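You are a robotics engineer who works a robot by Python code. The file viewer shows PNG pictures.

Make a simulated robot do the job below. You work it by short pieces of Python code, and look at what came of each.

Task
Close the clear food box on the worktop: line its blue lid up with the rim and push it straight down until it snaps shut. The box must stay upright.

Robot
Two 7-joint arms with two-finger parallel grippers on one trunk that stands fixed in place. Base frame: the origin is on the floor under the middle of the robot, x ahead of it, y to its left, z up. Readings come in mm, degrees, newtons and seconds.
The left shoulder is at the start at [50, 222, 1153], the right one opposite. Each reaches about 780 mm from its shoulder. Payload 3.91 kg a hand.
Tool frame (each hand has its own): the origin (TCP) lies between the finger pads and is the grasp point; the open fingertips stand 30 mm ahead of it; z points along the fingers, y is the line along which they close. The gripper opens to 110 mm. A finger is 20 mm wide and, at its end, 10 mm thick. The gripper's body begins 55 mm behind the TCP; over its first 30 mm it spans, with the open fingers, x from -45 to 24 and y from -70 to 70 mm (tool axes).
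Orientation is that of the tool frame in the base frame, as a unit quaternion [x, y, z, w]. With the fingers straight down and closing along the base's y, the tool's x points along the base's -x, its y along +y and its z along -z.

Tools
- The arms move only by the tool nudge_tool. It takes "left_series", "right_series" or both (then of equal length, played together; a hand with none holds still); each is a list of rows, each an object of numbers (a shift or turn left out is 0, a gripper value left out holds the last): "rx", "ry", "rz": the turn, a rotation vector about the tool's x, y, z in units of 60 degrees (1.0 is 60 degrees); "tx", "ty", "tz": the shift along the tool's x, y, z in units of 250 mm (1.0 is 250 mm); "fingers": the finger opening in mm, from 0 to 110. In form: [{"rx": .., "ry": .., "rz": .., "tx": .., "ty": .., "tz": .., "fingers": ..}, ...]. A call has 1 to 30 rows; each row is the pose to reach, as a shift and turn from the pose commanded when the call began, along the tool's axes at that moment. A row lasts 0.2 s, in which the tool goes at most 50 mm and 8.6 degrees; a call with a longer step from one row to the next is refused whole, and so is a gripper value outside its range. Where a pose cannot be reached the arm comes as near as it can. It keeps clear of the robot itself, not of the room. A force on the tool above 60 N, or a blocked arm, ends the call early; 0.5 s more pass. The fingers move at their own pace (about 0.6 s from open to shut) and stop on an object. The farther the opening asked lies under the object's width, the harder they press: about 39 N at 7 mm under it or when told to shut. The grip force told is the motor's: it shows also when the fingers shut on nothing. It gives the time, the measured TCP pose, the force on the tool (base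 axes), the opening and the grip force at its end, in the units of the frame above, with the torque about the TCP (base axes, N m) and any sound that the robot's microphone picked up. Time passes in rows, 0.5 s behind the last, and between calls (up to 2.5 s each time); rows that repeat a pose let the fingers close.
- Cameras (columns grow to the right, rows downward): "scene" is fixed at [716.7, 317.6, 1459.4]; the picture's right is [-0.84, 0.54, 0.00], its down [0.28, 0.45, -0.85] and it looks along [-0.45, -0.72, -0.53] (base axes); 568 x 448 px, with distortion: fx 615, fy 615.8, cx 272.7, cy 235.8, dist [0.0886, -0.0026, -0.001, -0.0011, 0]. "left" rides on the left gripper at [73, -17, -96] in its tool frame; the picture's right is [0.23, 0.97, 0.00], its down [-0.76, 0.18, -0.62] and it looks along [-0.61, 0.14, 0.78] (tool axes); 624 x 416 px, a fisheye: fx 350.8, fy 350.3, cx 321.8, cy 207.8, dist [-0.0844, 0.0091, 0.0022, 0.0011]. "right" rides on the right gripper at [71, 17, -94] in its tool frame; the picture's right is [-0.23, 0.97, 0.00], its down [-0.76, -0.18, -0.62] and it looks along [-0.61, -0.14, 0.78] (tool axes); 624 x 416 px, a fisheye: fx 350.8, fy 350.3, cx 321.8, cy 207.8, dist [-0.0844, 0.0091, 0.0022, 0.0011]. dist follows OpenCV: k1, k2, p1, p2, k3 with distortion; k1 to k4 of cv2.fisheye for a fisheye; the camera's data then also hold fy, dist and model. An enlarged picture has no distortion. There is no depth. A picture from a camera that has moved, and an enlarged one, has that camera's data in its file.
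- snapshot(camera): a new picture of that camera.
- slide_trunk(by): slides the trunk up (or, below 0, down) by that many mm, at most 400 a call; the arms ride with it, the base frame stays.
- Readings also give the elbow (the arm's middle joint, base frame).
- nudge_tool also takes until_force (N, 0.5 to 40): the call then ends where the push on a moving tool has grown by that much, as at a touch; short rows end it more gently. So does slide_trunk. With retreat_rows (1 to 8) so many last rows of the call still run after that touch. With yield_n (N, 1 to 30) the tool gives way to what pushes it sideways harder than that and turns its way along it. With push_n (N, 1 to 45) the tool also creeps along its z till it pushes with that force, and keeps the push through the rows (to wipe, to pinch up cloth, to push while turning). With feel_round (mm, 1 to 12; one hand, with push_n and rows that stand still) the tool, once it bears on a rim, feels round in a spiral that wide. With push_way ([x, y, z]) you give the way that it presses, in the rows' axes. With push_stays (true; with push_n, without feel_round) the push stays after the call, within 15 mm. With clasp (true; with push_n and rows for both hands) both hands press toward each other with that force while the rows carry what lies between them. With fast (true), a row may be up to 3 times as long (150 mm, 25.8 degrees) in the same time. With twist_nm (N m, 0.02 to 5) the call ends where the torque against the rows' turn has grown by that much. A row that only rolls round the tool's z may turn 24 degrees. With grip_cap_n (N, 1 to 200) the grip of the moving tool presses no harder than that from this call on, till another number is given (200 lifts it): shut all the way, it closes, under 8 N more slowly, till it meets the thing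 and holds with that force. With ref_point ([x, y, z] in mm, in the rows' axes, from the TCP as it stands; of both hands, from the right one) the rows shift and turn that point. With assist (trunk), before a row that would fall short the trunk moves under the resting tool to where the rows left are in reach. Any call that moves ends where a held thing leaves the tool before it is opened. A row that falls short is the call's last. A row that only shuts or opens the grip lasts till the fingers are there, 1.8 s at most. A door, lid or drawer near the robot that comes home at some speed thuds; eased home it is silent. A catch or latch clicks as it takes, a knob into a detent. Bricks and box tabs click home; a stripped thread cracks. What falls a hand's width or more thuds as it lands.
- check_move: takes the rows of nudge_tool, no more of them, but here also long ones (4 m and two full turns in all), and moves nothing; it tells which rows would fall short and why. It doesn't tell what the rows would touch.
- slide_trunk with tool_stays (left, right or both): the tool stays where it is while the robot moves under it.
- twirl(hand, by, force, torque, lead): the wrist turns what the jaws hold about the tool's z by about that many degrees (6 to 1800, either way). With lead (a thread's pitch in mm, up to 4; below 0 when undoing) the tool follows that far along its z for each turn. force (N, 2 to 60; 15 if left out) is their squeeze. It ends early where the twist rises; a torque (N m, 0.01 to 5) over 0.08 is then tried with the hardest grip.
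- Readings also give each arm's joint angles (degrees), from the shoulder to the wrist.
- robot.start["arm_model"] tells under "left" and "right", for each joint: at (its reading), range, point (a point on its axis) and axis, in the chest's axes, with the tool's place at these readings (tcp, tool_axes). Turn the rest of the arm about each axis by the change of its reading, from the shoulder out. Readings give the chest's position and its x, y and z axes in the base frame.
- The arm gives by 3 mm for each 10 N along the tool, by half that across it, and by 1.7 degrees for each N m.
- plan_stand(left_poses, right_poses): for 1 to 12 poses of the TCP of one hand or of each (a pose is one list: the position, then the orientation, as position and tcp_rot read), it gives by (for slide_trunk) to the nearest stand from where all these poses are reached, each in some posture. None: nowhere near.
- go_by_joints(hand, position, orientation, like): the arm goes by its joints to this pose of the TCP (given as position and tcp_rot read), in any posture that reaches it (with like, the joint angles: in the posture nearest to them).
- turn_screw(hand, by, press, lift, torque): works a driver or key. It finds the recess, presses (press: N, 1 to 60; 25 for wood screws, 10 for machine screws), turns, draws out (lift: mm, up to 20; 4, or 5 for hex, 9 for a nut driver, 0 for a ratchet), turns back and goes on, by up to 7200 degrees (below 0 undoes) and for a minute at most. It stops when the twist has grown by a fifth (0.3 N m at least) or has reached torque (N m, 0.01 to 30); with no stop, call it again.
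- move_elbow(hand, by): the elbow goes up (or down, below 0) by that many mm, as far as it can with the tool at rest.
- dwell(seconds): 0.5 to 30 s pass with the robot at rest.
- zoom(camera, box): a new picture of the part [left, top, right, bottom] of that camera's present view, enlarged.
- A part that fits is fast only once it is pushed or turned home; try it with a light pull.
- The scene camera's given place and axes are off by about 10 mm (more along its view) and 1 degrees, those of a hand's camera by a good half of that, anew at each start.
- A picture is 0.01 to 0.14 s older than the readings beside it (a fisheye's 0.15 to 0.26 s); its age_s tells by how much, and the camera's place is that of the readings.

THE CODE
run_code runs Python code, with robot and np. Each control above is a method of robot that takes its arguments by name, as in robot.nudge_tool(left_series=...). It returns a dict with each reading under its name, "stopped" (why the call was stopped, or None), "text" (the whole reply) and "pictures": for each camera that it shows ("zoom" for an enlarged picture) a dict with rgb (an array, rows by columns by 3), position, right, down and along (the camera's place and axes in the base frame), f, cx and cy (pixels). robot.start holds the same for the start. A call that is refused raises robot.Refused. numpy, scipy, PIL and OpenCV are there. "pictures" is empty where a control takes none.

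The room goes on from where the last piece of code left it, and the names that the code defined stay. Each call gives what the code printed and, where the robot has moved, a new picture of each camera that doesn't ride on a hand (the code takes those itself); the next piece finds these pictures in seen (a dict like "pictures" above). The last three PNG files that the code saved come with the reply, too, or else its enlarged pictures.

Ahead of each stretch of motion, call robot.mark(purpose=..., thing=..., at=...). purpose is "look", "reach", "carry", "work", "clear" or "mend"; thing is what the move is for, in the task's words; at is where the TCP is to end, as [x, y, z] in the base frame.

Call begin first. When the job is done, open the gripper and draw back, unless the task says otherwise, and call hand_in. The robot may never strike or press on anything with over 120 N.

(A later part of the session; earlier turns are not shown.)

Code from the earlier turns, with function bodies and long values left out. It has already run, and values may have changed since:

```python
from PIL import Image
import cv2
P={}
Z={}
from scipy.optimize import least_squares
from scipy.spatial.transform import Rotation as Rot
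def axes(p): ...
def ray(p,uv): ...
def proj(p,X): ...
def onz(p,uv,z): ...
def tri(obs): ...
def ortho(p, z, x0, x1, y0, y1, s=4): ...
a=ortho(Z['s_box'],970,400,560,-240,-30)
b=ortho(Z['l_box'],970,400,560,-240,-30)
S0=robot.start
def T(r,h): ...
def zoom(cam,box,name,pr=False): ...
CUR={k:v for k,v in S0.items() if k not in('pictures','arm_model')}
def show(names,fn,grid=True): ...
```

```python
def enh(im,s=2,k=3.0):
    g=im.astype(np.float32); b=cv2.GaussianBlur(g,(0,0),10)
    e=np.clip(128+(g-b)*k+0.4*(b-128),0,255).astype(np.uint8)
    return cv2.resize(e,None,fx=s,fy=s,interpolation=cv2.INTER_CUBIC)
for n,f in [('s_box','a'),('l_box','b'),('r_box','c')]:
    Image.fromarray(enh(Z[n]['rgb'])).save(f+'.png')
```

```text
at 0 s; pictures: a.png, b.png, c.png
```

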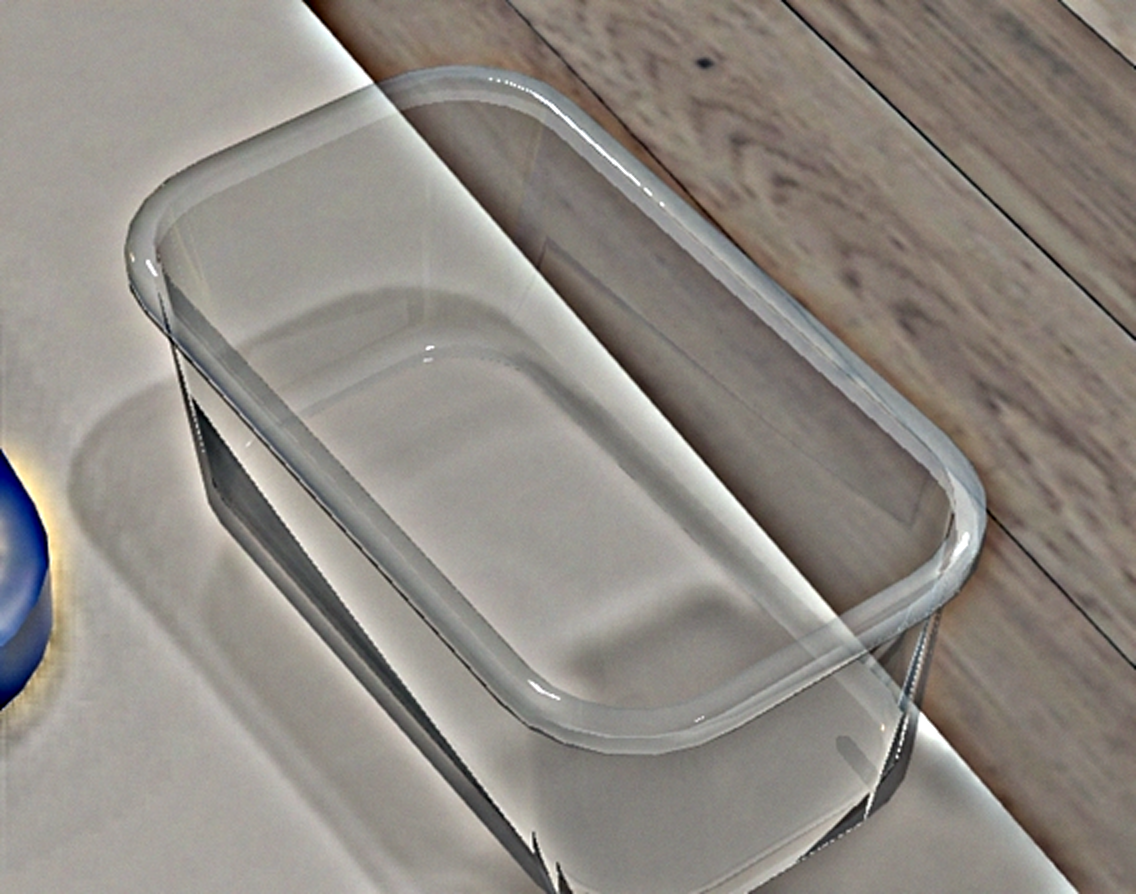

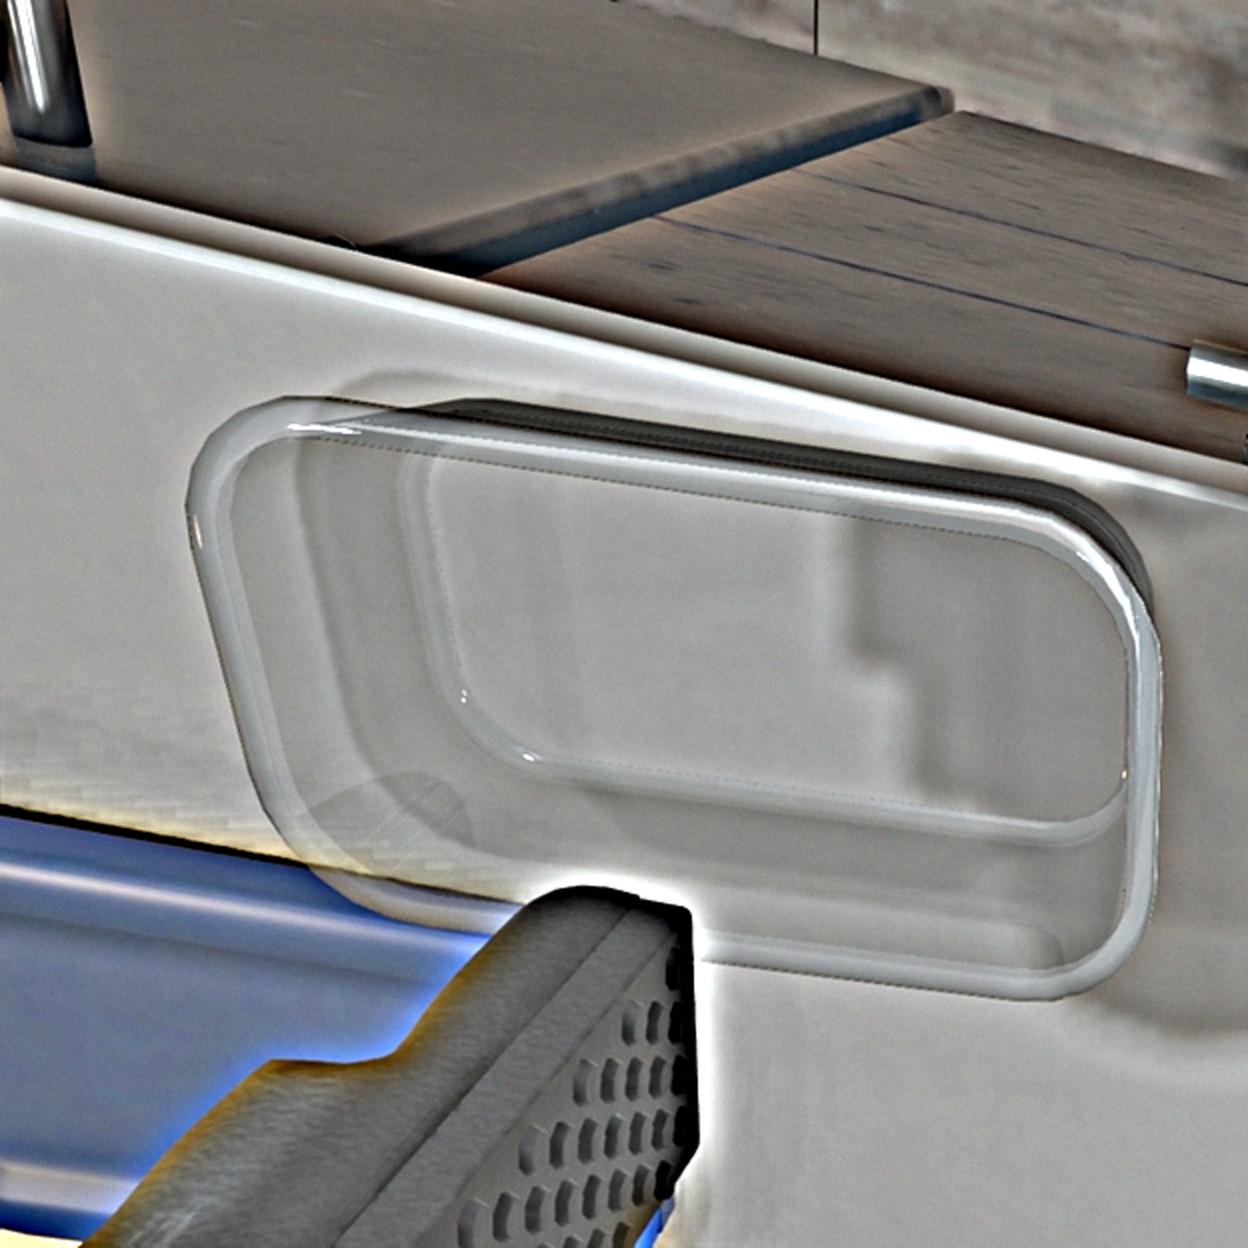

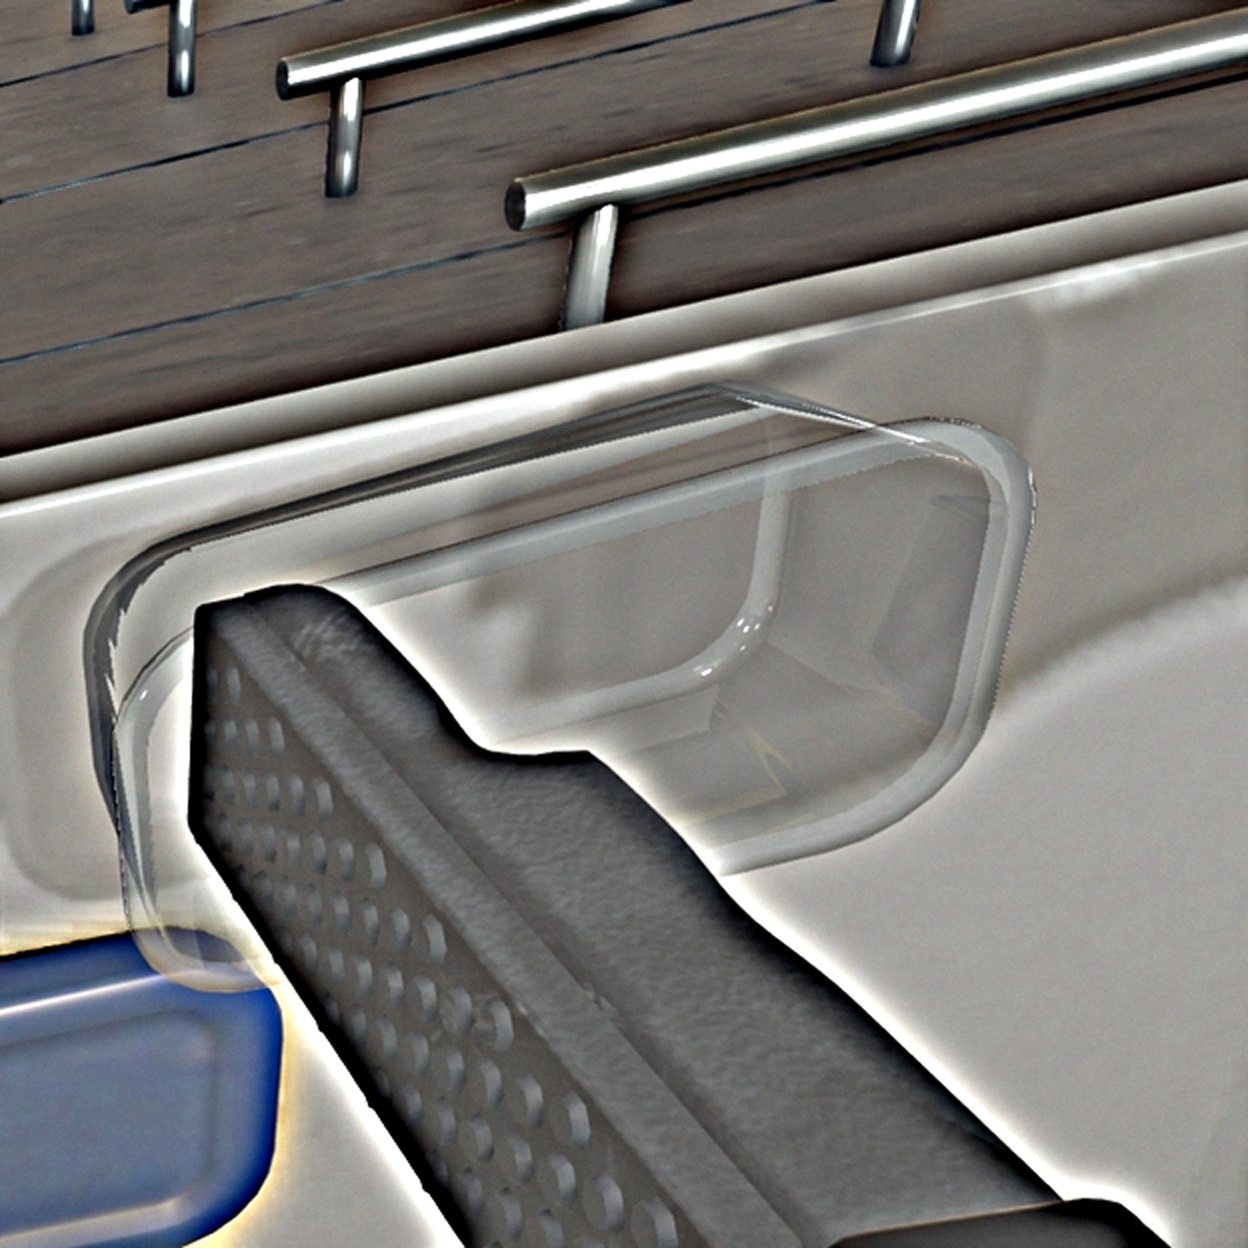

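```python
from scipy.spatial import ConvexHull
def h2(l): return (np.array(l,float)-0.5)/2
RIM={'s_box':h2([(125,255),(140,208),(166,180),(270,129),(372,85),(412,71),(456,66),(500,69),(545,85),(620,146),(720,231),(820,319),(940,427),(972,468),(986,515),(977,562),(942,607),(860,657),(780,703),(704,743),(645,755),(585,750),(535,731),(450,644),(350,535),(250,428),(150,317),(131,288)]),
'l_box':h2([(187,505),(194,462),(212,432),(245,407),(290,396),(340,399),(420,410),(600,438),(800,470),(1020,503),(1070,524),(1115,563),(1148,612),(1162,660),(1161,780),(1157,900),(1140,948),(1108,980),(1068,997),(1020,999),(870,981),(720,963),(480,933),(400,920),(350,898),(305,864),(270,820),(250,770),(220,645),(193,535)]),
'r_box':h2([(340,578),(500,532),(700,476),(880,426),(930,418),(975,424),(1015,447),(1034,490),(1030,545),(1012,630),(992,715),(965,765),(920,806),(860,840),(740,872),(250,990),(210,992),(170,977),(140,950),(124,905),(125,695),(155,657),(190,630)])}
def blue_contour(name,step=14,thr=18):
    im=Z[name]['rgb'].astype(np.float32)
    b=cv2.resize(im[...,2]-im[...,0],None,fx=4,fy=4,interpolation=cv2.INTER_CUBIC)
    m=(b>thr).astype(np.uint8)
    cs,_=cv2.findContours(m,cv2.RETR_EXTERNAL,cv2.CHAIN_APPROX_NONE)
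    c=np.vstack([k[:,0] for k in cs if cv2.contourArea(k)>16*800])
    c=(c[::step*4]+0.5)/4-0.5
    H,W=im.shape[:2]
    return c[(c[:,0]>2)&(c[:,1]>2)&(c[:,0]<W-3)&(c[:,1]<H-3)]
def excl(c,boxes):
    k=np.ones(len(c),bool)
    for l,t,r,b in boxes: k&=~((c[:,0]>=l)&(c[:,0]<=r)&(c[:,1]>=t)&(c[:,1]<=b))
    return c[k]
LID={'s_lid':excl(blue_contour('s_lid'),[(278,355,432,447)]),
'r_lid':excl(blue_contour('r_lid'),[(0,295,80,445),(425,0,624,228)]),
'l_both':excl(blue_contour('l_both'),[(300,0,624,624),(236,420,624,624)])}
def rrect(L,W,r,n=10):
    # long axis local y
    pts=[]
    for i,(sx,sy) in enumerate([(1,1),(-1,1),(-1,-1),(1,-1)]):
        a=np.linspace(0,np.pi/2,n)+i*np.pi/2
        pts.append(np.c_[sx*(W/2-r)+r*np.cos(a),sy*(L/2-r)+r*np.sin(a)])
    return np.vstack(pts)
def solid(L,W,r,prof):
    return np.vstack([np.c_[rrect(L-2*i,W-2*i,r-i),np.full(40,z)] for i,z in prof])
def place(pts,x,y,z,yaw): return pts@Rot.from_euler('z',yaw,degrees=True).as_matrix().T+[x,y,z]
def lid_pts(v):
    e=v['lid_e'][0];L,W,r,h=v['lid_s']
    return solid(L,W,r,[(0,0)]+[(e*(1-np.cos(a)),h-e+e*np.sin(a)) for a in np.linspace(0,np.pi/2,4)])
def rim_pts(v):
    L,W,r,t=v['rim_s']
    return solid(L,W,r,[(0,-t),(0,-1.0),(1.0,0)])
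def hull_d(uv,q):
    E=ConvexHull(uv).equations
    return (q@E[:,:2].T+E[:,2]).max(1)
def cal(name,v):
    p=Z[name] if isinstance(name,str) else name
    q=dict(p); d=v[p['cam']]
    R=np.eye(3) if p['cam']=='scene' else T(p['st'],p['cam'])[1]
    q['position']=p['position']+R@d[:3]
    A=Rot.from_rotvec(R@np.radians(d[3:])).as_matrix()@axes(p)
    q['right'],q['down'],q['along']=A.T
    return q
def toolpt(name,h,x):
    p,R=T(Z[name]['st'],h); return p+np.array(x,float)@R.T
def line_d(p,A,B,q):
    a,b=proj(p,[A,B]); n=np.array([b[1]-a[1],a[0]-b[0]]); n/=np.linalg.norm(n)
    return (np.array(q,float)-a)@n
V={'scene':np.zeros(6),'left':np.zeros(6),'right':np.zeros(6),'fw':np.array([9.5,30.,55.]),
 'scr':np.array([18.,-63,48,28]),'cor':np.array([18.,-80,56]),
 'lid_p':np.array([600,-245,0.]),'lid_s':np.array([170,100,28,14.]),'lid_e':np.array([3.]),'zt':np.array([910.]),
 'rim_p':np.array([478,-140,970,5.]),'rim_s':np.array([164,92,25,3.]),'edge':np.array([425.,0]),'pep':np.array([516,-490,933.]),'hand':np.array([400,-30,800.])}
TIPS=[('r_f1','right',-1,-1,(481,386)),('r_f1','right',1,-1,(379,171)),('r_f2','right',-1,1,(151,429)),('r_f2','right',1,1,(160,212)),
('l_f1','left',-1,-1,(466,463)),('l_f1','left',1,-1,(457,229)),('l_f2','left',-1,1,(101,400)),('l_f2','left',1,1,(216,174)),
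('s_rf','right',-1,-1,(146,285)),('s_rf','right',1,-1,(199,275)),('s_rf','right',-1,1,(337,392)),
('s_lf','left',-1,-1,(69,165)),('s_lf','left',1,-1,(129,146)),('s_lf','left',-1,1,(386,369))]
def res0(v):
    R={}
    w,tz,ty=v['fw']
    R['tips']=np.concatenate([(proj(cal(n,v),toolpt(n,h,[sx*w,sy*ty,tz]))[0]-uv)/3 for n,h,sx,sy,uv in TIPS])
    x,z,a,b=v['scr'];cx,cz,c=v['cor']
    R['scr']=np.concatenate([(proj(cal(n,v),toolpt(n,Z[n]['cam'],X))[0]-uv)/2 for n,X,uv in [
     ('r_sc1',[x,-a,z],(227,301)),('r_sc1',[x,-b,z],(528,260)),('r_sc2',[x,b,z],(74,313)),('r_sc2',[x,a,z],(356,275)),
     ('l_sc1',[x,-a,z],(285,282)),('l_sc1',[x,-b,z],(545,316)),('l_sc2',[x,b,z],(86,248)),('l_sc2',[x,a,z],(368,285)),
     ('r_sc1',[cx,-c,cz],(22,478)),('r_sc2',[cx,c,cz],(599,377)),('l_sc1',[cx,-c,cz],(52,383)),('l_sc2',[cx,c,cz],(581,461))]])
    R['fedge']=np.concatenate([line_d(cal(n,v),toolpt(n,Z[n]['cam'],[-w,sy*ty,30]),toolpt(n,Z[n]['cam'],[-w,sy*ty,-30]),q)/4 for n,sy,q in [
     ('r_sc1',-1,[(455,163)]),('r_sc2',1,[(210,210)]),('l_sc1',-1,[(424,220)]),('l_sc2',1,[(104,149)])]])
    zt=v['zt'][0]
    L=place(lid_pts(v),*v['lid_p'][:2],zt,v['lid_p'][2]); B=place(rim_pts(v),*v['rim_p'])
    for n,q in LID.items(): R['lid'+n]=hull_d(proj(cal(n,v),L),q)/1.5
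    for n,q in RIM.items(): R['rim'+n]=hull_d(proj(cal(n,v),B),q)/1.0
    ex,es=v['edge']
    R['edge']=np.concatenate([line_d(cal(n,v),[ex,-50,zt],[ex+es,-250,zt],q)/3 for n,q in [('s_box',h2([(302,0),(1065,880),(600,342)])),('s_board',[(337,0),(567,240)]),('l_box',h2([(0,200),(620,345),(1240,500)])),('r_box',h2([(0,505),(620,365),(1248,228)]))]])
    R['pep']=np.concatenate([(proj(cal(n,v),v['pep'])[0]-uv)/2.5 for n,uv in [('s_board',(299,159)),('r_board',(119,297)),('l_board',(243,294))]])
    R['hand']=np.concatenate([(proj(cal(n,v),v['hand'])[0]-uv)/2 for n,uv in [('r_box',h2((514,205))),('l_box',h2((1190,368)))]])
    R['prior']=np.concatenate([v['scene']/[10,10,10,1,1,1],v['left']/[6,6,6,.6,.6,.6],v['right']/[6,6,6,.6,.6,.6],(v['fw']-[10,30,55])/[1,.3,.3],(v['lid_e']-3)/2,[(v['rim_s'][3]-3)/1.5]])
    return R
def solve(V,fun,keys=None,pr=True):
    keys=keys or list(V)
    def un(x):
        v=dict(V);i=0
        for k in keys: n=len(V[k]); v[k]=x[i:i+n]; i+=n
        return v
    s=least_squares(lambda x:np.concatenate(list(fun(un(x)).values())),np.concatenate([V[k] for k in keys]),loss='soft_l1',f_scale=1.5,x_scale='jac',max_nfev=60)
    v=un(s.x); sd=un(np.sqrt(np.abs(np.diag(np.linalg.pinv(s.jac.T@s.jac)))))
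    if pr:
        for k in keys: print(k,v[k],'+-',sd[k])
        print({k:round(float(np.sqrt(np.mean(r**2))),2) for k,r in fun(v).items()})
    return v
V=solve(V,res0)
```

```text
scene [-17.89 -14.46 -26.25  -0.48   0.62   0.57] +- [1.95 1.36 2.07 0.14 0.16 0.16]
left [ 5.72  5.41 -4.7  -0.08  0.34  0.33] +- [0.5  0.31 0.74 0.07 0.17 0.09]
right [ 10.81  -8.34 -14.75   0.49   0.21   0.37] +- [0.53 0.27 0.81 0.07 0.16 0.08]
fw [ 9.79 30.02 56.19] +- [0.11 0.3  0.28]
scr [ 23.19 -64.57  46.55  25.53] +- [0.74 0.63 0.72 0.4 ]
cor [ 23.08 -75.    55.46] +- [0.69 0.62 0.76]
lid_p [ 591.58 -251.23    1.43] +- [1.2  0.54 0.18]
lid_s [170.33  94.44  26.72  22.12] +- [0.86 0.48 0.8  0.94]
lid_e [3.57] +- [1.41]
zt [916.] +- [1.17]
rim_p [ 470.59 -135.86  974.66    4.8 ] +- [0.83 0.3  0.91 0.12]
rim_s [163.14  90.81  26.72   3.23] +- [0.47 0.37 0.43 0.51]
edge [424.69   1.87] +- [1.11 0.97]
pep [ 510.47 -506.28  925.17] +- [1.5  1.7  1.98]
hand [425.94 -74.63 806.41] +- [1.46 0.85 2.69]
{'tips': 1.15, 'scr': 0.45, 'fedge': 0.18, 'lids_lid': 1.79, 'lidr_lid': 2.46, 'lidl_both': 0.55, 'rims_box': 1.14, 'riml_box': 0.85, 'rimr_box': 0.84, 'edge': 1.79, 'pep': 0.53, 'hand': 0.32, 'prior': 1.39}
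at 0 s; pictures: none, as the robot has not moved
```

```python
def overlay(name,v,objs,pts=None,s=2,e=False):
    p=cal(name,v); im=enh(p['rgb'],s) if e else cv2.resize(p['rgb'],None,fx=s,fy=s,interpolation=cv2.INTER_CUBIC)
    for X in objs:
        uv=proj(p,X); h=uv[ConvexHull(uv).vertices]
        cv2.polylines(im,[(((h+0.5)*s-0.5)*16).astype(np.int32)],True,(255,0,0),1,cv2.LINE_AA,4)
    if pts is not None:
        for q in pts: cv2.circle(im,tuple((((np.array(q)+0.5)*s-0.5)*16).astype(int)),32,(0,255,0),-1,cv2.LINE_AA,4)
    return im
L=place(lid_pts(V),*V['lid_p'][:2],V['zt'][0],V['lid_p'][2])
for n,f in zip(LID,'abc'): Image.fromarray(overlay(n,V,[L],LID[n])).save(f+'.png')
print(res0(V)['tips']*3,res0(V)['edge']*3)
```

```text
[ 1.78  4.73 -1.98  1.92 -1.34 -2.35 -2.93 -0.9  -0.35 -2.86  0.93 -1.79
 -0.13  0.33 -1.49  1.55  7.04 -4.72  8.74 -4.85  6.56 -2.65 -2.88 -0.39
 -0.79  0.4  -3.65  4.54] [ 6.36  5.7   5.55  7.41 -9.52 -3.73 -2.8   3.01 -4.76 -3.79 -0.47]
at 0 s; pictures: a.png, b.png, c.png
```

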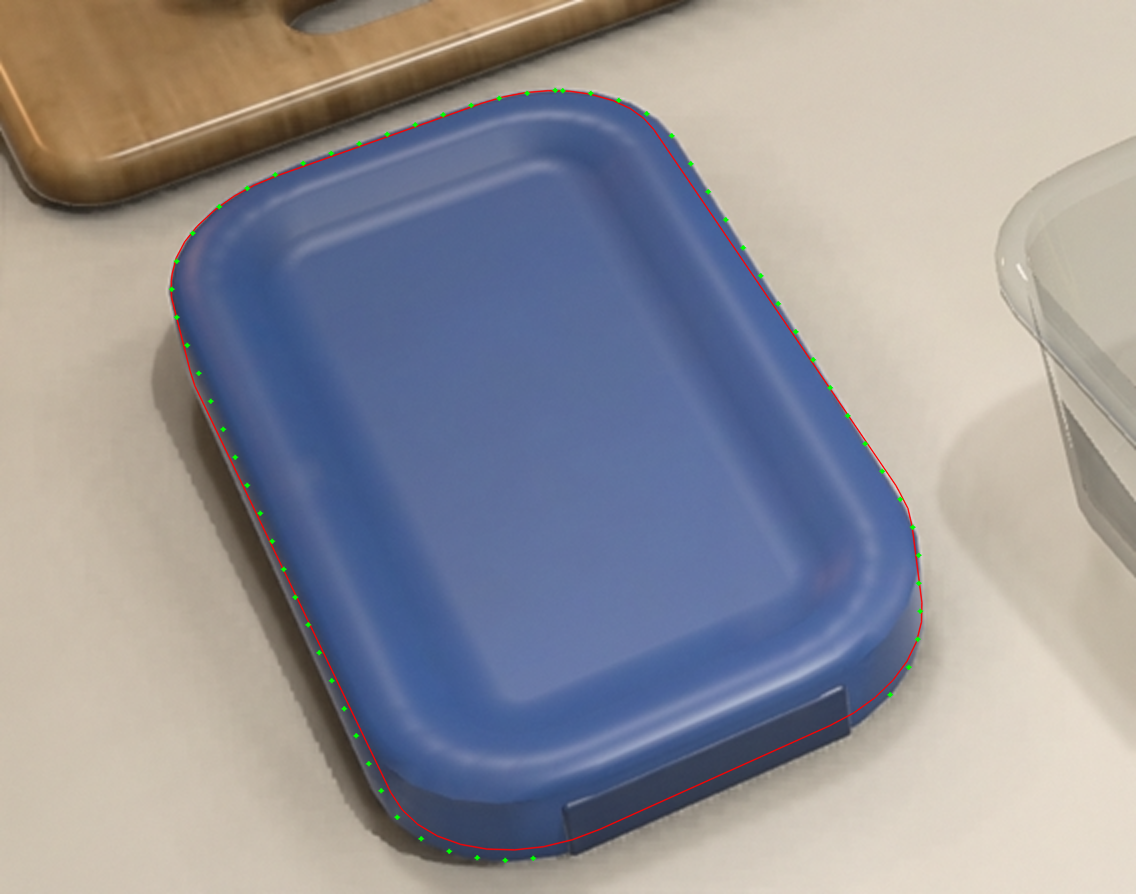

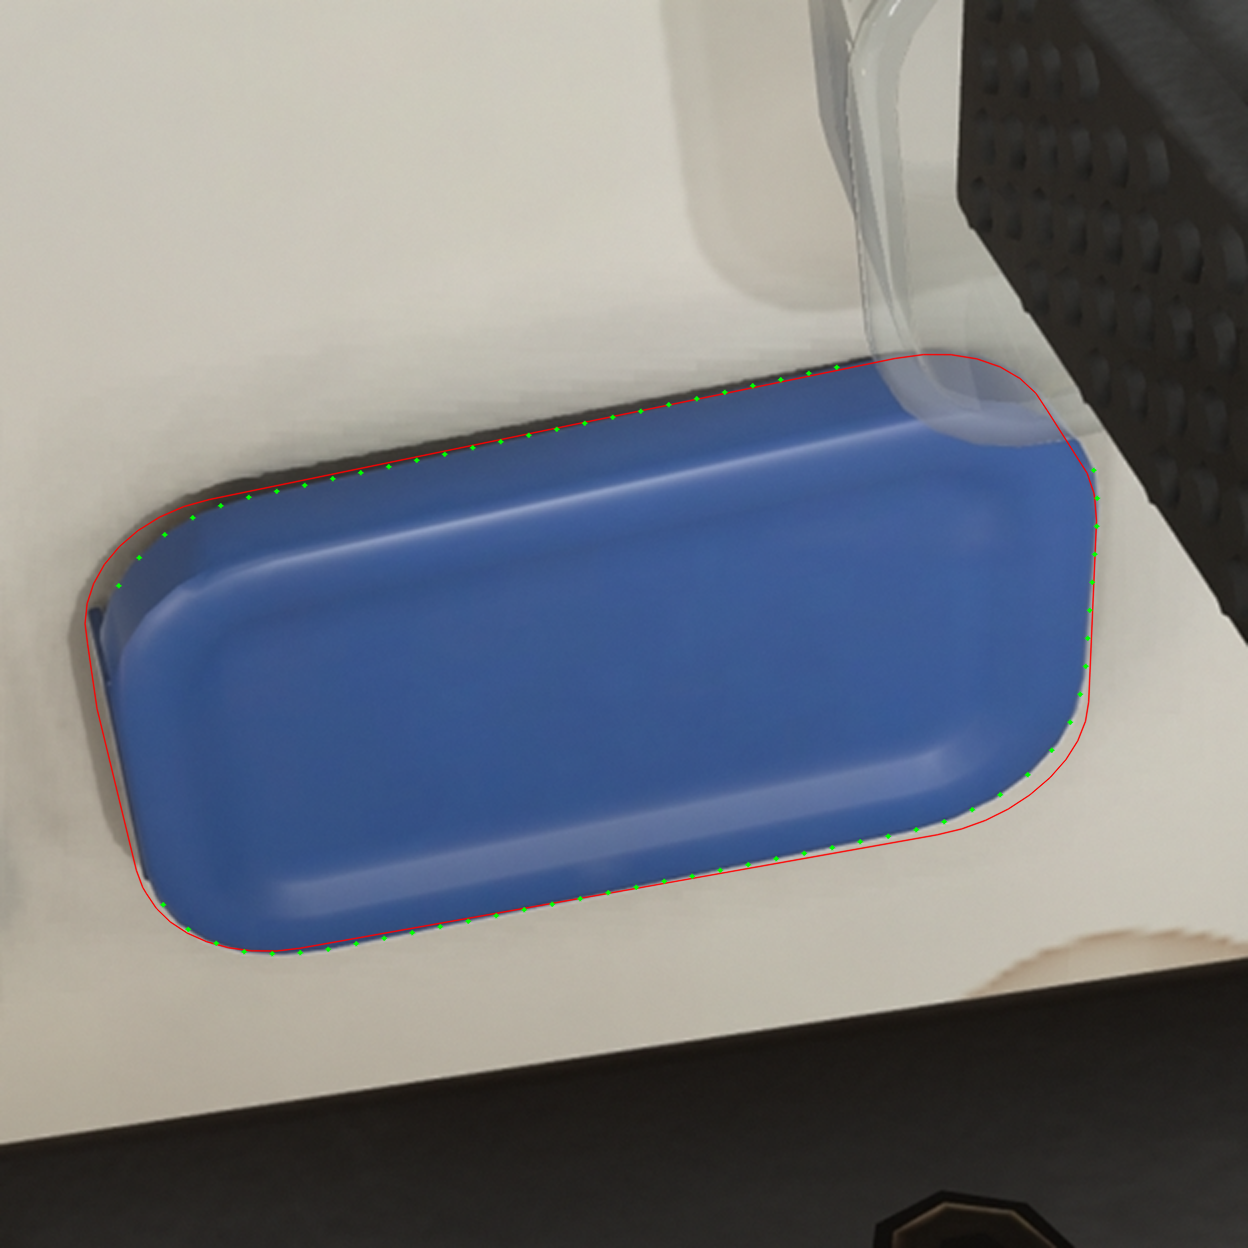

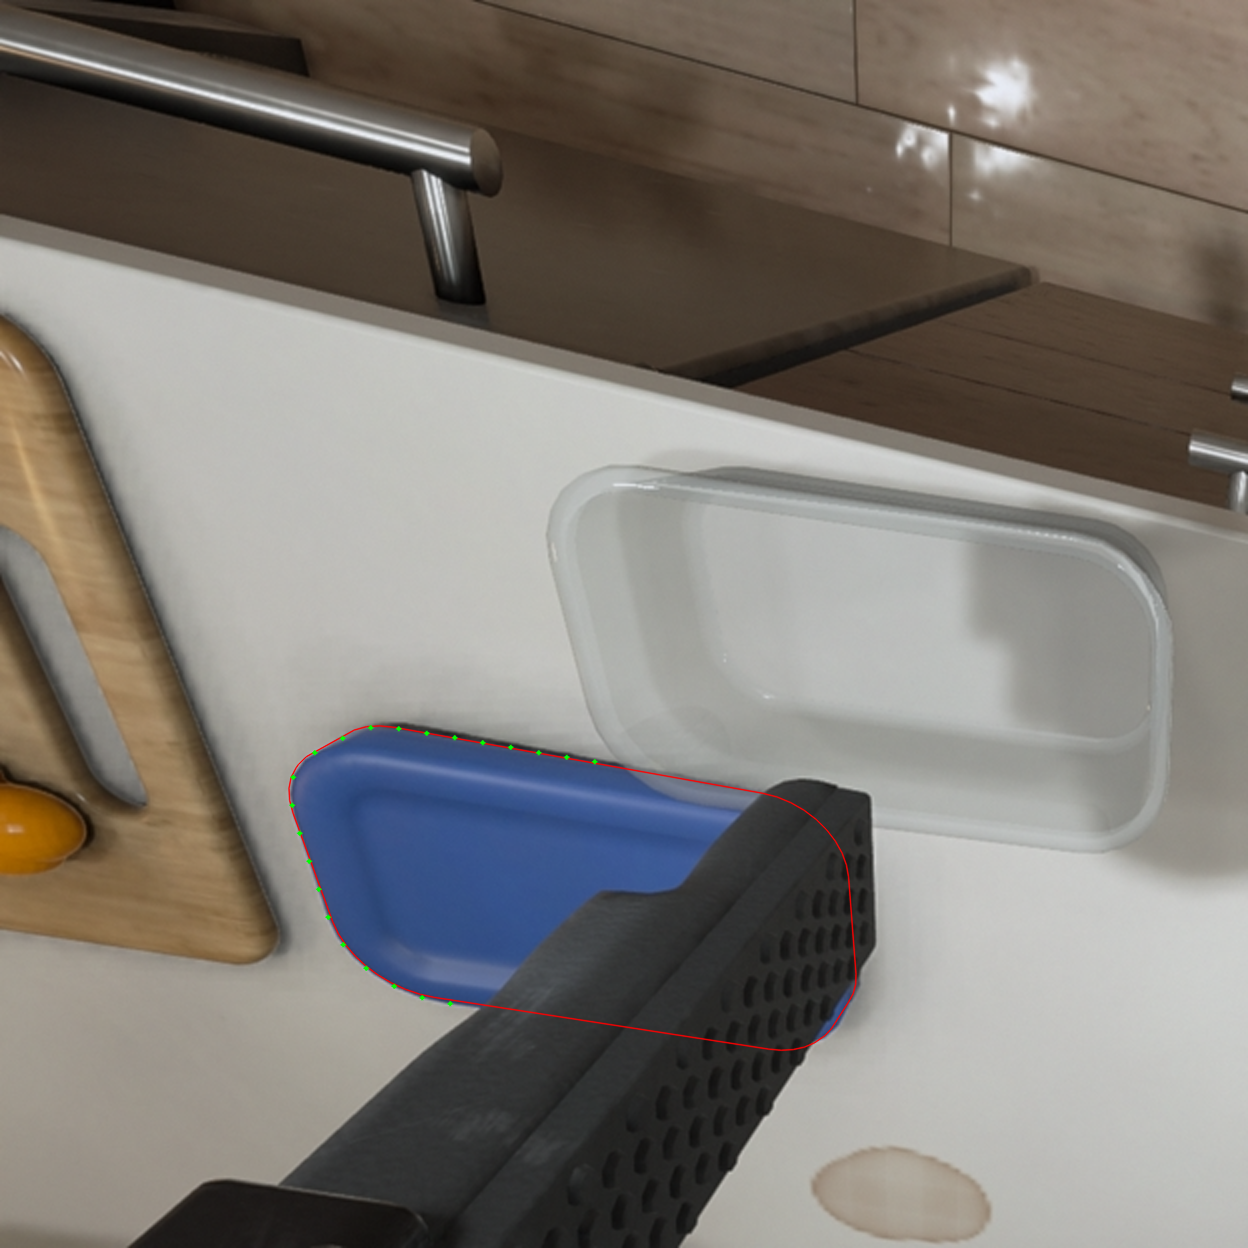

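```python
def cal(name,v):
    p=Z[name] if isinstance(name,str) else name
    q=dict(p); d=v[p['cam']]
    R=np.eye(3) if p['cam']=='scene' else T(p['st'],p['cam'])[1]
    q['position']=p['position']+R@d[:3]
    A=Rot.from_rotvec(R@np.radians(d[3:])).as_matrix()@axes(p)
    q['right'],q['down'],q['along']=A.T
    k=1+v['fs'][['scene','left','right'].index(p['cam'])]/100
    q['f']=p['f']*k; q['fy']=p.get('fy',p['f'])*k
    return q
V['fs']=np.zeros(3);V['lid_z']=np.array([916.]);V['lid_t']=np.zeros(2)
def lid_world(v):
    return place(lid_pts(v)@Rot.from_rotvec(np.radians([*v['lid_t'],0])).as_matrix().T,*v['lid_p'][:2],v['lid_z'][0],v['lid_p'][2])
def res1(v):
    R=res0(v); L=lid_world(v)
    for n,q in LID.items(): R['lid'+n]=hull_d(proj(cal(n,v),L),q)/1.5
    R['fs']=v['fs']/1.0
    return R
V1=solve(V,res1,[k for k in V if k not in('lid_t','fs')])
V2=solve(V1,res1)
```

```text
scene [-18.19 -14.82 -25.95  -0.5    0.52   0.51] +- [1.94 1.31 2.07 0.14 0.16 0.15]
left [ 5.8   5.56 -4.41 -0.05  0.27  0.37] +- [0.5  0.31 0.75 0.07 0.17 0.09]
right [ 10.87  -8.43 -14.41   0.48   0.13   0.35] +- [0.53 0.27 0.81 0.07 0.16 0.07]
fw [ 9.78 30.02 56.1 ] +- [0.11 0.3  0.28]
scr [ 23.53 -64.56  46.28  25.38] +- [0.74 0.63 0.72 0.4 ]
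cor [ 23.35 -74.9   55.21] +- [0.7  0.62 0.76]
lid_p [ 591.7  -251.28    1.34] +- [1.17 0.54 0.18]
lid_s [170.52  94.68  27.07  22.01] +- [0.87 0.47 0.8  0.96]
lid_e [4.1] +- [1.46]
zt [912.49] +- [1.46]
rim_p [ 470.81 -135.91  974.91    4.78] +- [0.82 0.3  0.92 0.12]
rim_s [163.05  90.75  26.7    3.27] +- [0.47 0.37 0.43 0.51]
edge [425.64   1.29] +- [1.1  0.79]
pep [ 510.47 -505.83  925.94] +- [1.46 1.68 1.95]
hand [426.41 -74.76 806.83] +- [1.45 0.85 2.69]
lid_z [916.92] +- [1.18]
{'tips': 1.05, 'scr': 0.44, 'fedge': 0.21, 'lids_lid': 1.8, 'lidr_lid': 2.46, 'lidl_both': 0.56, 'rims_box': 1.14, 'riml_box': 0.85, 'rimr_box': 0.86, 'edge': 1.52, 'pep': 0.51, 'hand': 0.34, 'prior': 1.35, 'fs': 0.0}
scene [ -8.41 -14.82 -23.89  -0.41   0.78  -0.21] +- [2.31 2.97 2.65 0.12 0.15 0.12]
left [ 4.69  5.59 -2.94 -0.08  0.32  0.33] +- [0.73 0.3  1.03 0.07 0.17 0.09]
right [  9.79  -8.46 -12.95   0.57   0.17   0.3 ] +- [0.83 0.24 1.13 0.06 0.16 0.08]
fw [ 9.7  30.01 55.67] +- [0.1  0.3  0.29]
scr [ 22.95 -63.51  46.    25.23] +- [0.73 0.75 0.7  0.39]
cor [ 22.91 -73.84  54.72] +- [0.67 0.73 0.82]
lid_p [ 591.46 -250.14   -0.08] +- [1.06 0.47 0.15]
lid_s [168.03  95.29  28.67  16.45] +- [0.73 0.47 0.57 0.6 ]
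lid_e [-1.05] +- [0.31]
zt [911.92] +- [1.36]
rim_p [ 471.02 -136.05  973.99    4.68] +- [0.78 0.29 0.83 0.11]
rim_s [162.85  90.4   26.17   4.4 ] +- [0.46 0.36 0.41 0.48]
edge [426.06  -0.06] +- [1.07 0.66]
pep [ 508.91 -504.21  927.13] +- [1.3  1.6  1.79]
hand [426.22 -74.93 805.12] +- [1.5  0.84 2.68]
fs [ 0.12 -0.49 -0.29] +- [0.61 0.36 0.4 ]
lid_z [917.4] +- [1.12]
lid_t [-3.56 -0.61] +- [0.17 0.34]
{'tips': 0.45, 'scr': 0.27, 'fedge': 0.16, 'lids_lid': 0.33, 'lidr_lid': 0.17, 'lidl_both': 0.28, 'rims_box': 0.62, 'riml_box': 0.8, 'rimr_box': 0.52, 'edge': 1.58, 'pep': 0.54, 'hand': 0.25, 'prior': 1.19, 'fs': 0.33}
at 0 s; pictures: none, as the robot has not moved
```

```python
V=V2
zoom('scene',[70,385,165,448],'s_tab')
zoom('right',[355,185,410,250],'r_tab')
zoom('left',[70,110,130,185],'l_tab')
zoom('left',[150,150,200,200],'l_tab2')
for n,f in [('s_tab','a'),('r_tab','b')]:
    Image.fromarray(cv2.resize(Z[n]['rgb'],None,fx=2,fy=2,interpolation=cv2.INTER_CUBIC)).save(f+'.png')
show(['l_tab','l_tab2'],'c.png')
```

```text
at 0 s; pictures: a.png, b.png, c.png
```

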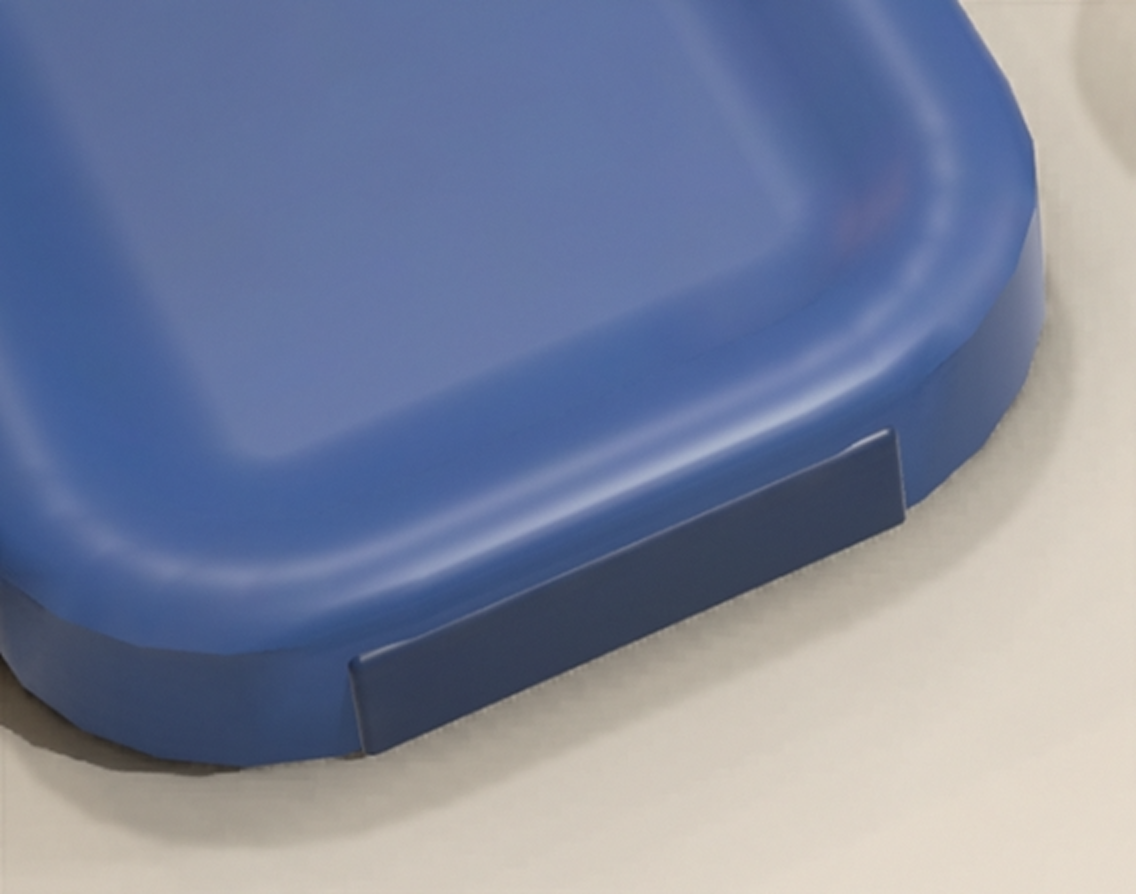

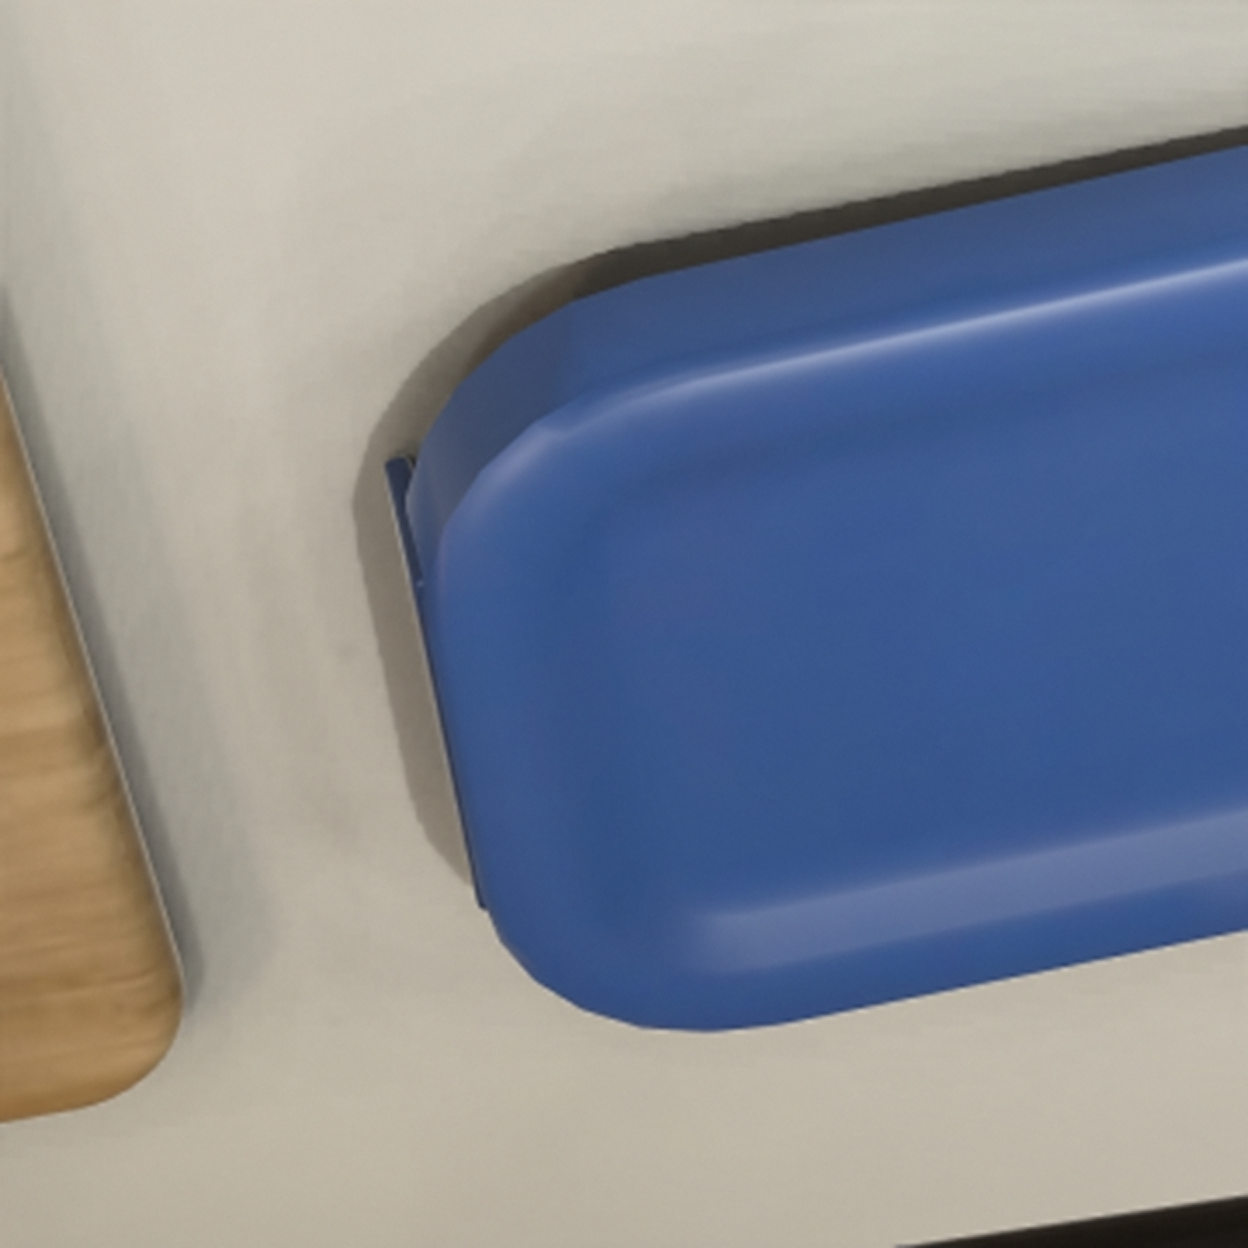

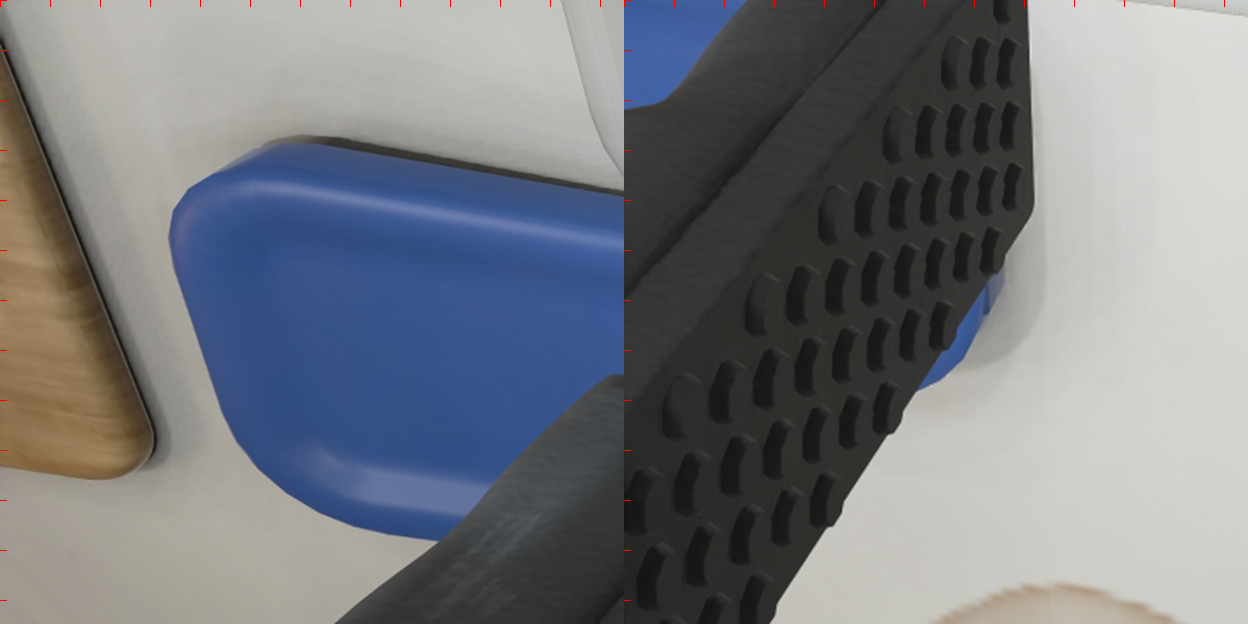

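```python
R0=np.array([[0,1,0],[1,0,0],[0,0,-1.]]).T
CMD=list(T(S0,'right'))
def row(p,R,f=None,base=None):
    p0,Rb=base or CMD
    t=Rb.T@(np.array(p)-p0)/250; r=np.degrees(Rot.from_matrix(Rb.T@R).as_rotvec())/60
    d=dict(tx=t[0],ty=t[1],tz=t[2],rx=r[0],ry=r[1],rz=r[2]); d={k:float(x) for k,x in d.items()}
    if f is not None: d['fingers']=float(f)
    return d
def slerp(Ra,Rb,s): return Ra@Rot.from_rotvec(s*Rot.from_matrix(Ra.T@Rb).as_rotvec()).as_matrix()
def bez(C,s):
    C=[np.array(c,float) for c in C]
    while len(C)>1: C=[a*(1-s)+b*s for a,b in zip(C,C[1:])]
    return C[0]
def ease(n): 
    u=np.arange(1,n+1)/n; return u*u*(3-2*u)
def steps(poses):
    pp=[tuple(CMD)]+poses
    return max(np.linalg.norm(a[0]-b[0]) for a,b in zip(pp,pp[1:])),max(np.degrees(Rot.from_matrix(a[1].T@b[1]).magnitude()) for a,b in zip(pp,pp[1:]))
Rg=Rot.from_euler('x',-3.5,degrees=True).as_matrix()@R0
pg=np.array([591.5,-250.1,917.4])-Rg[:,2]*31
pre=pg-Rg[:,2]*60
Rb=Rot.from_euler('z',4.7,degrees=True).as_matrix()@R0
poses=[(bez([CMD[0],[500,-275,1150],pre-Rg[:,2]*60,pre],s),slerp(CMD[1],Rg,s)) for s in ease(17)]
print(pg,pre,steps(poses))
rows=[row(*q) for q in poses]
more=[(pg,Rg),(pg+[0,0,80],Rg),(np.array([471,-136,1035.]),Rb),(np.array([471,-136,990.]),Rb),(np.array([471,-136,1060.]),Rb)]
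print(robot.check_move(right_series=rows+[row(*q) for q in more])['text'])
```

```text
[ 591.5  -248.21  948.34] [ 591.5  -244.54 1008.23] (np.float64(35.95862095444451), np.float64(7.93672643272351))
right hand would fall short: row 11, 12, 13, 14, 15, 16, 17, 18, 19, 20, 21, 22 (row 11: joint 1, 2 at its end (1 is at the shoulder); short by 23.0 mm and 7.0 degrees; another posture of the arm reaches the last pose; with assist the robot looks for a place from which the rows are in reach)
at 0 s; pictures: scene
```

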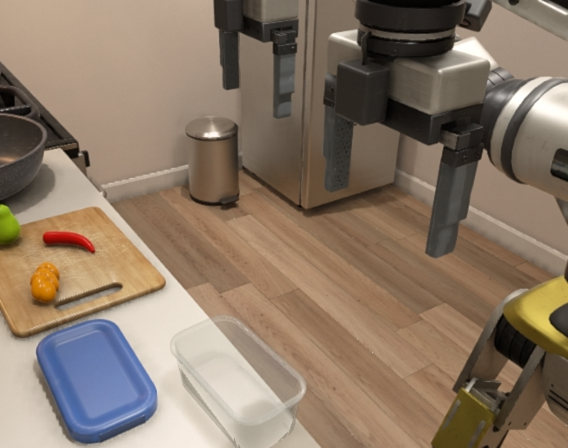

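```python
AM=S0['arm_model']; CH=np.array(S0['chest position'])
def fk(h,q,ch=None,full=False):
    m=AM[h]; R=np.eye(3); t=np.zeros(3); pts=[]
    for i in range(7):
        a=np.array(m['axis'][i]); a=a/np.linalg.norm(a); c=np.array(m['point'][i])
        pts.append(R@c+t)
        Ri=Rot.from_rotvec(a*np.radians(q[i]-m['at'][i])).as_matrix()
        t=t+R@(c-Ri@c); R=R@Ri
    ch=CH if ch is None else ch
    p=R@np.array(m['tcp'])+t+ch; Rt=R@np.array(m['tool_axes']).T
    return (p,Rt,np.array(pts)+ch) if full else (p,Rt)
def ik(h,p,R,q0,w=0.01,ch=None,qr=None,mar=3):
    rg=np.array(AM[h]['range']); qr=q0 if qr is None else qr
    def f(q):
        a,b=fk(h,q,ch); return np.r_[a-p,np.degrees(Rot.from_matrix(b.T@R).as_rotvec())*3,w*(q-qr)]
    s=least_squares(f,np.clip(q0,rg[:,0]+mar+.1,rg[:,1]-mar-.1),bounds=(rg[:,0]+mar,rg[:,1]-mar))
    return s.x,np.linalg.norm(s.fun[:6])
q0=np.array(S0['right_joint angles']); rg=np.array(AM['right']['range'])
rng=np.random.default_rng(0); sols=[]
for i in range(40):
    q,e=ik('right',pre,Rg,rng.uniform(rg[:,0],rg[:,1]))
    if e<1: sols.append(q)
sols.sort(key=lambda q:np.linalg.norm(q-q0))
for q in sols: print(q.round(0),round(np.linalg.norm(q-q0)),fk('right',q,full=True)[2][3].round(0))
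print(ik('right',pre,Rg,q0))
qq=lambda p,R:[*map(float,p),*map(float,Rot.from_matrix(R).as_quat())]
print(robot.plan_stand(right_poses=[qq(pre,Rg)]+[qq(*m) for m in more])['text'])
```

```text
[  78.   21.  -48.   52. -127.  112.  -70.] 198 [ 330. -314. 1106.]
[  78.   21.  -48.   52. -127.  112.  -70.] 198 [ 330. -314. 1106.]
[  85.   25.  -66.   52. -111.  105.  -67.] 203 [ 328. -331. 1134.]
[ 100.   26. -102.   52.  -81.   91.  -65.] 225 [ 322. -337. 1197.]
[ 100.   26. -103.   52.  -81.   91.  -65.] 225 [ 322. -337. 1197.]
[ 102.   26. -107.   52.  -77.   89.  -65.] 228 [ 322. -335. 1205.]
[ 115.  -15.  144.   52.   37.   73. -107.] 241 [ 320. -158. 1263.]
[  80.  -20.   53.   52.  116.  107. -115.] 244 [ 333. -136. 1114.]
[  76.  -16.   41.   52.  128.  112. -112.] 249 [ 334. -150. 1096.]
[ 115.   17. -144.   52.  -45.   75.  -73.] 260 [ 318. -298. 1261.]
[  80.  -20.   53.   52.  -64. -107.   65.] 347 [ 333. -136. 1114.]
[  76.  -17.   41.   52.  -53. -112.   68.] 349 [ 334. -150. 1096.]
[ 110.  -20.  127.   52. -126.  -78.   67.] 360 [ 323. -136. 1238.]
[ 110.  -20.  127.   52. -126.  -78.   67.] 360 [ 323. -136. 1238.]
[  78.   21.  -48.   52.   53. -112.  109.] 388 [ 330. -314. 1106.]
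[  78.   21.  -48.   52.   53. -112.  109.] 388 [ 330. -314. 1106.]
[  78.   21.  -48.   52.   53. -112.  109.] 388 [ 330. -314. 1106.]
[  80.   22.  -53.   52.   57. -110.  111.] 390 [ 329. -320. 1114.]
[  90.   26.  -79.   52.   80. -100.  115.] 402 [ 326. -337. 1156.]
[  99.   27. -100.   52.   97.  -92.  115.] 413 [ 322. -338. 1193.]
[ 103.   26. -108.   52.  103.  -89.  115.] 417 [ 321. -335. 1207.]
(array([-63.  , 144.  ,  53.13,  75.42, -67.27,  68.72, -59.81]), np.float64(43.338029316140585))
by: 0.0
at 0 s; pictures: scene
```

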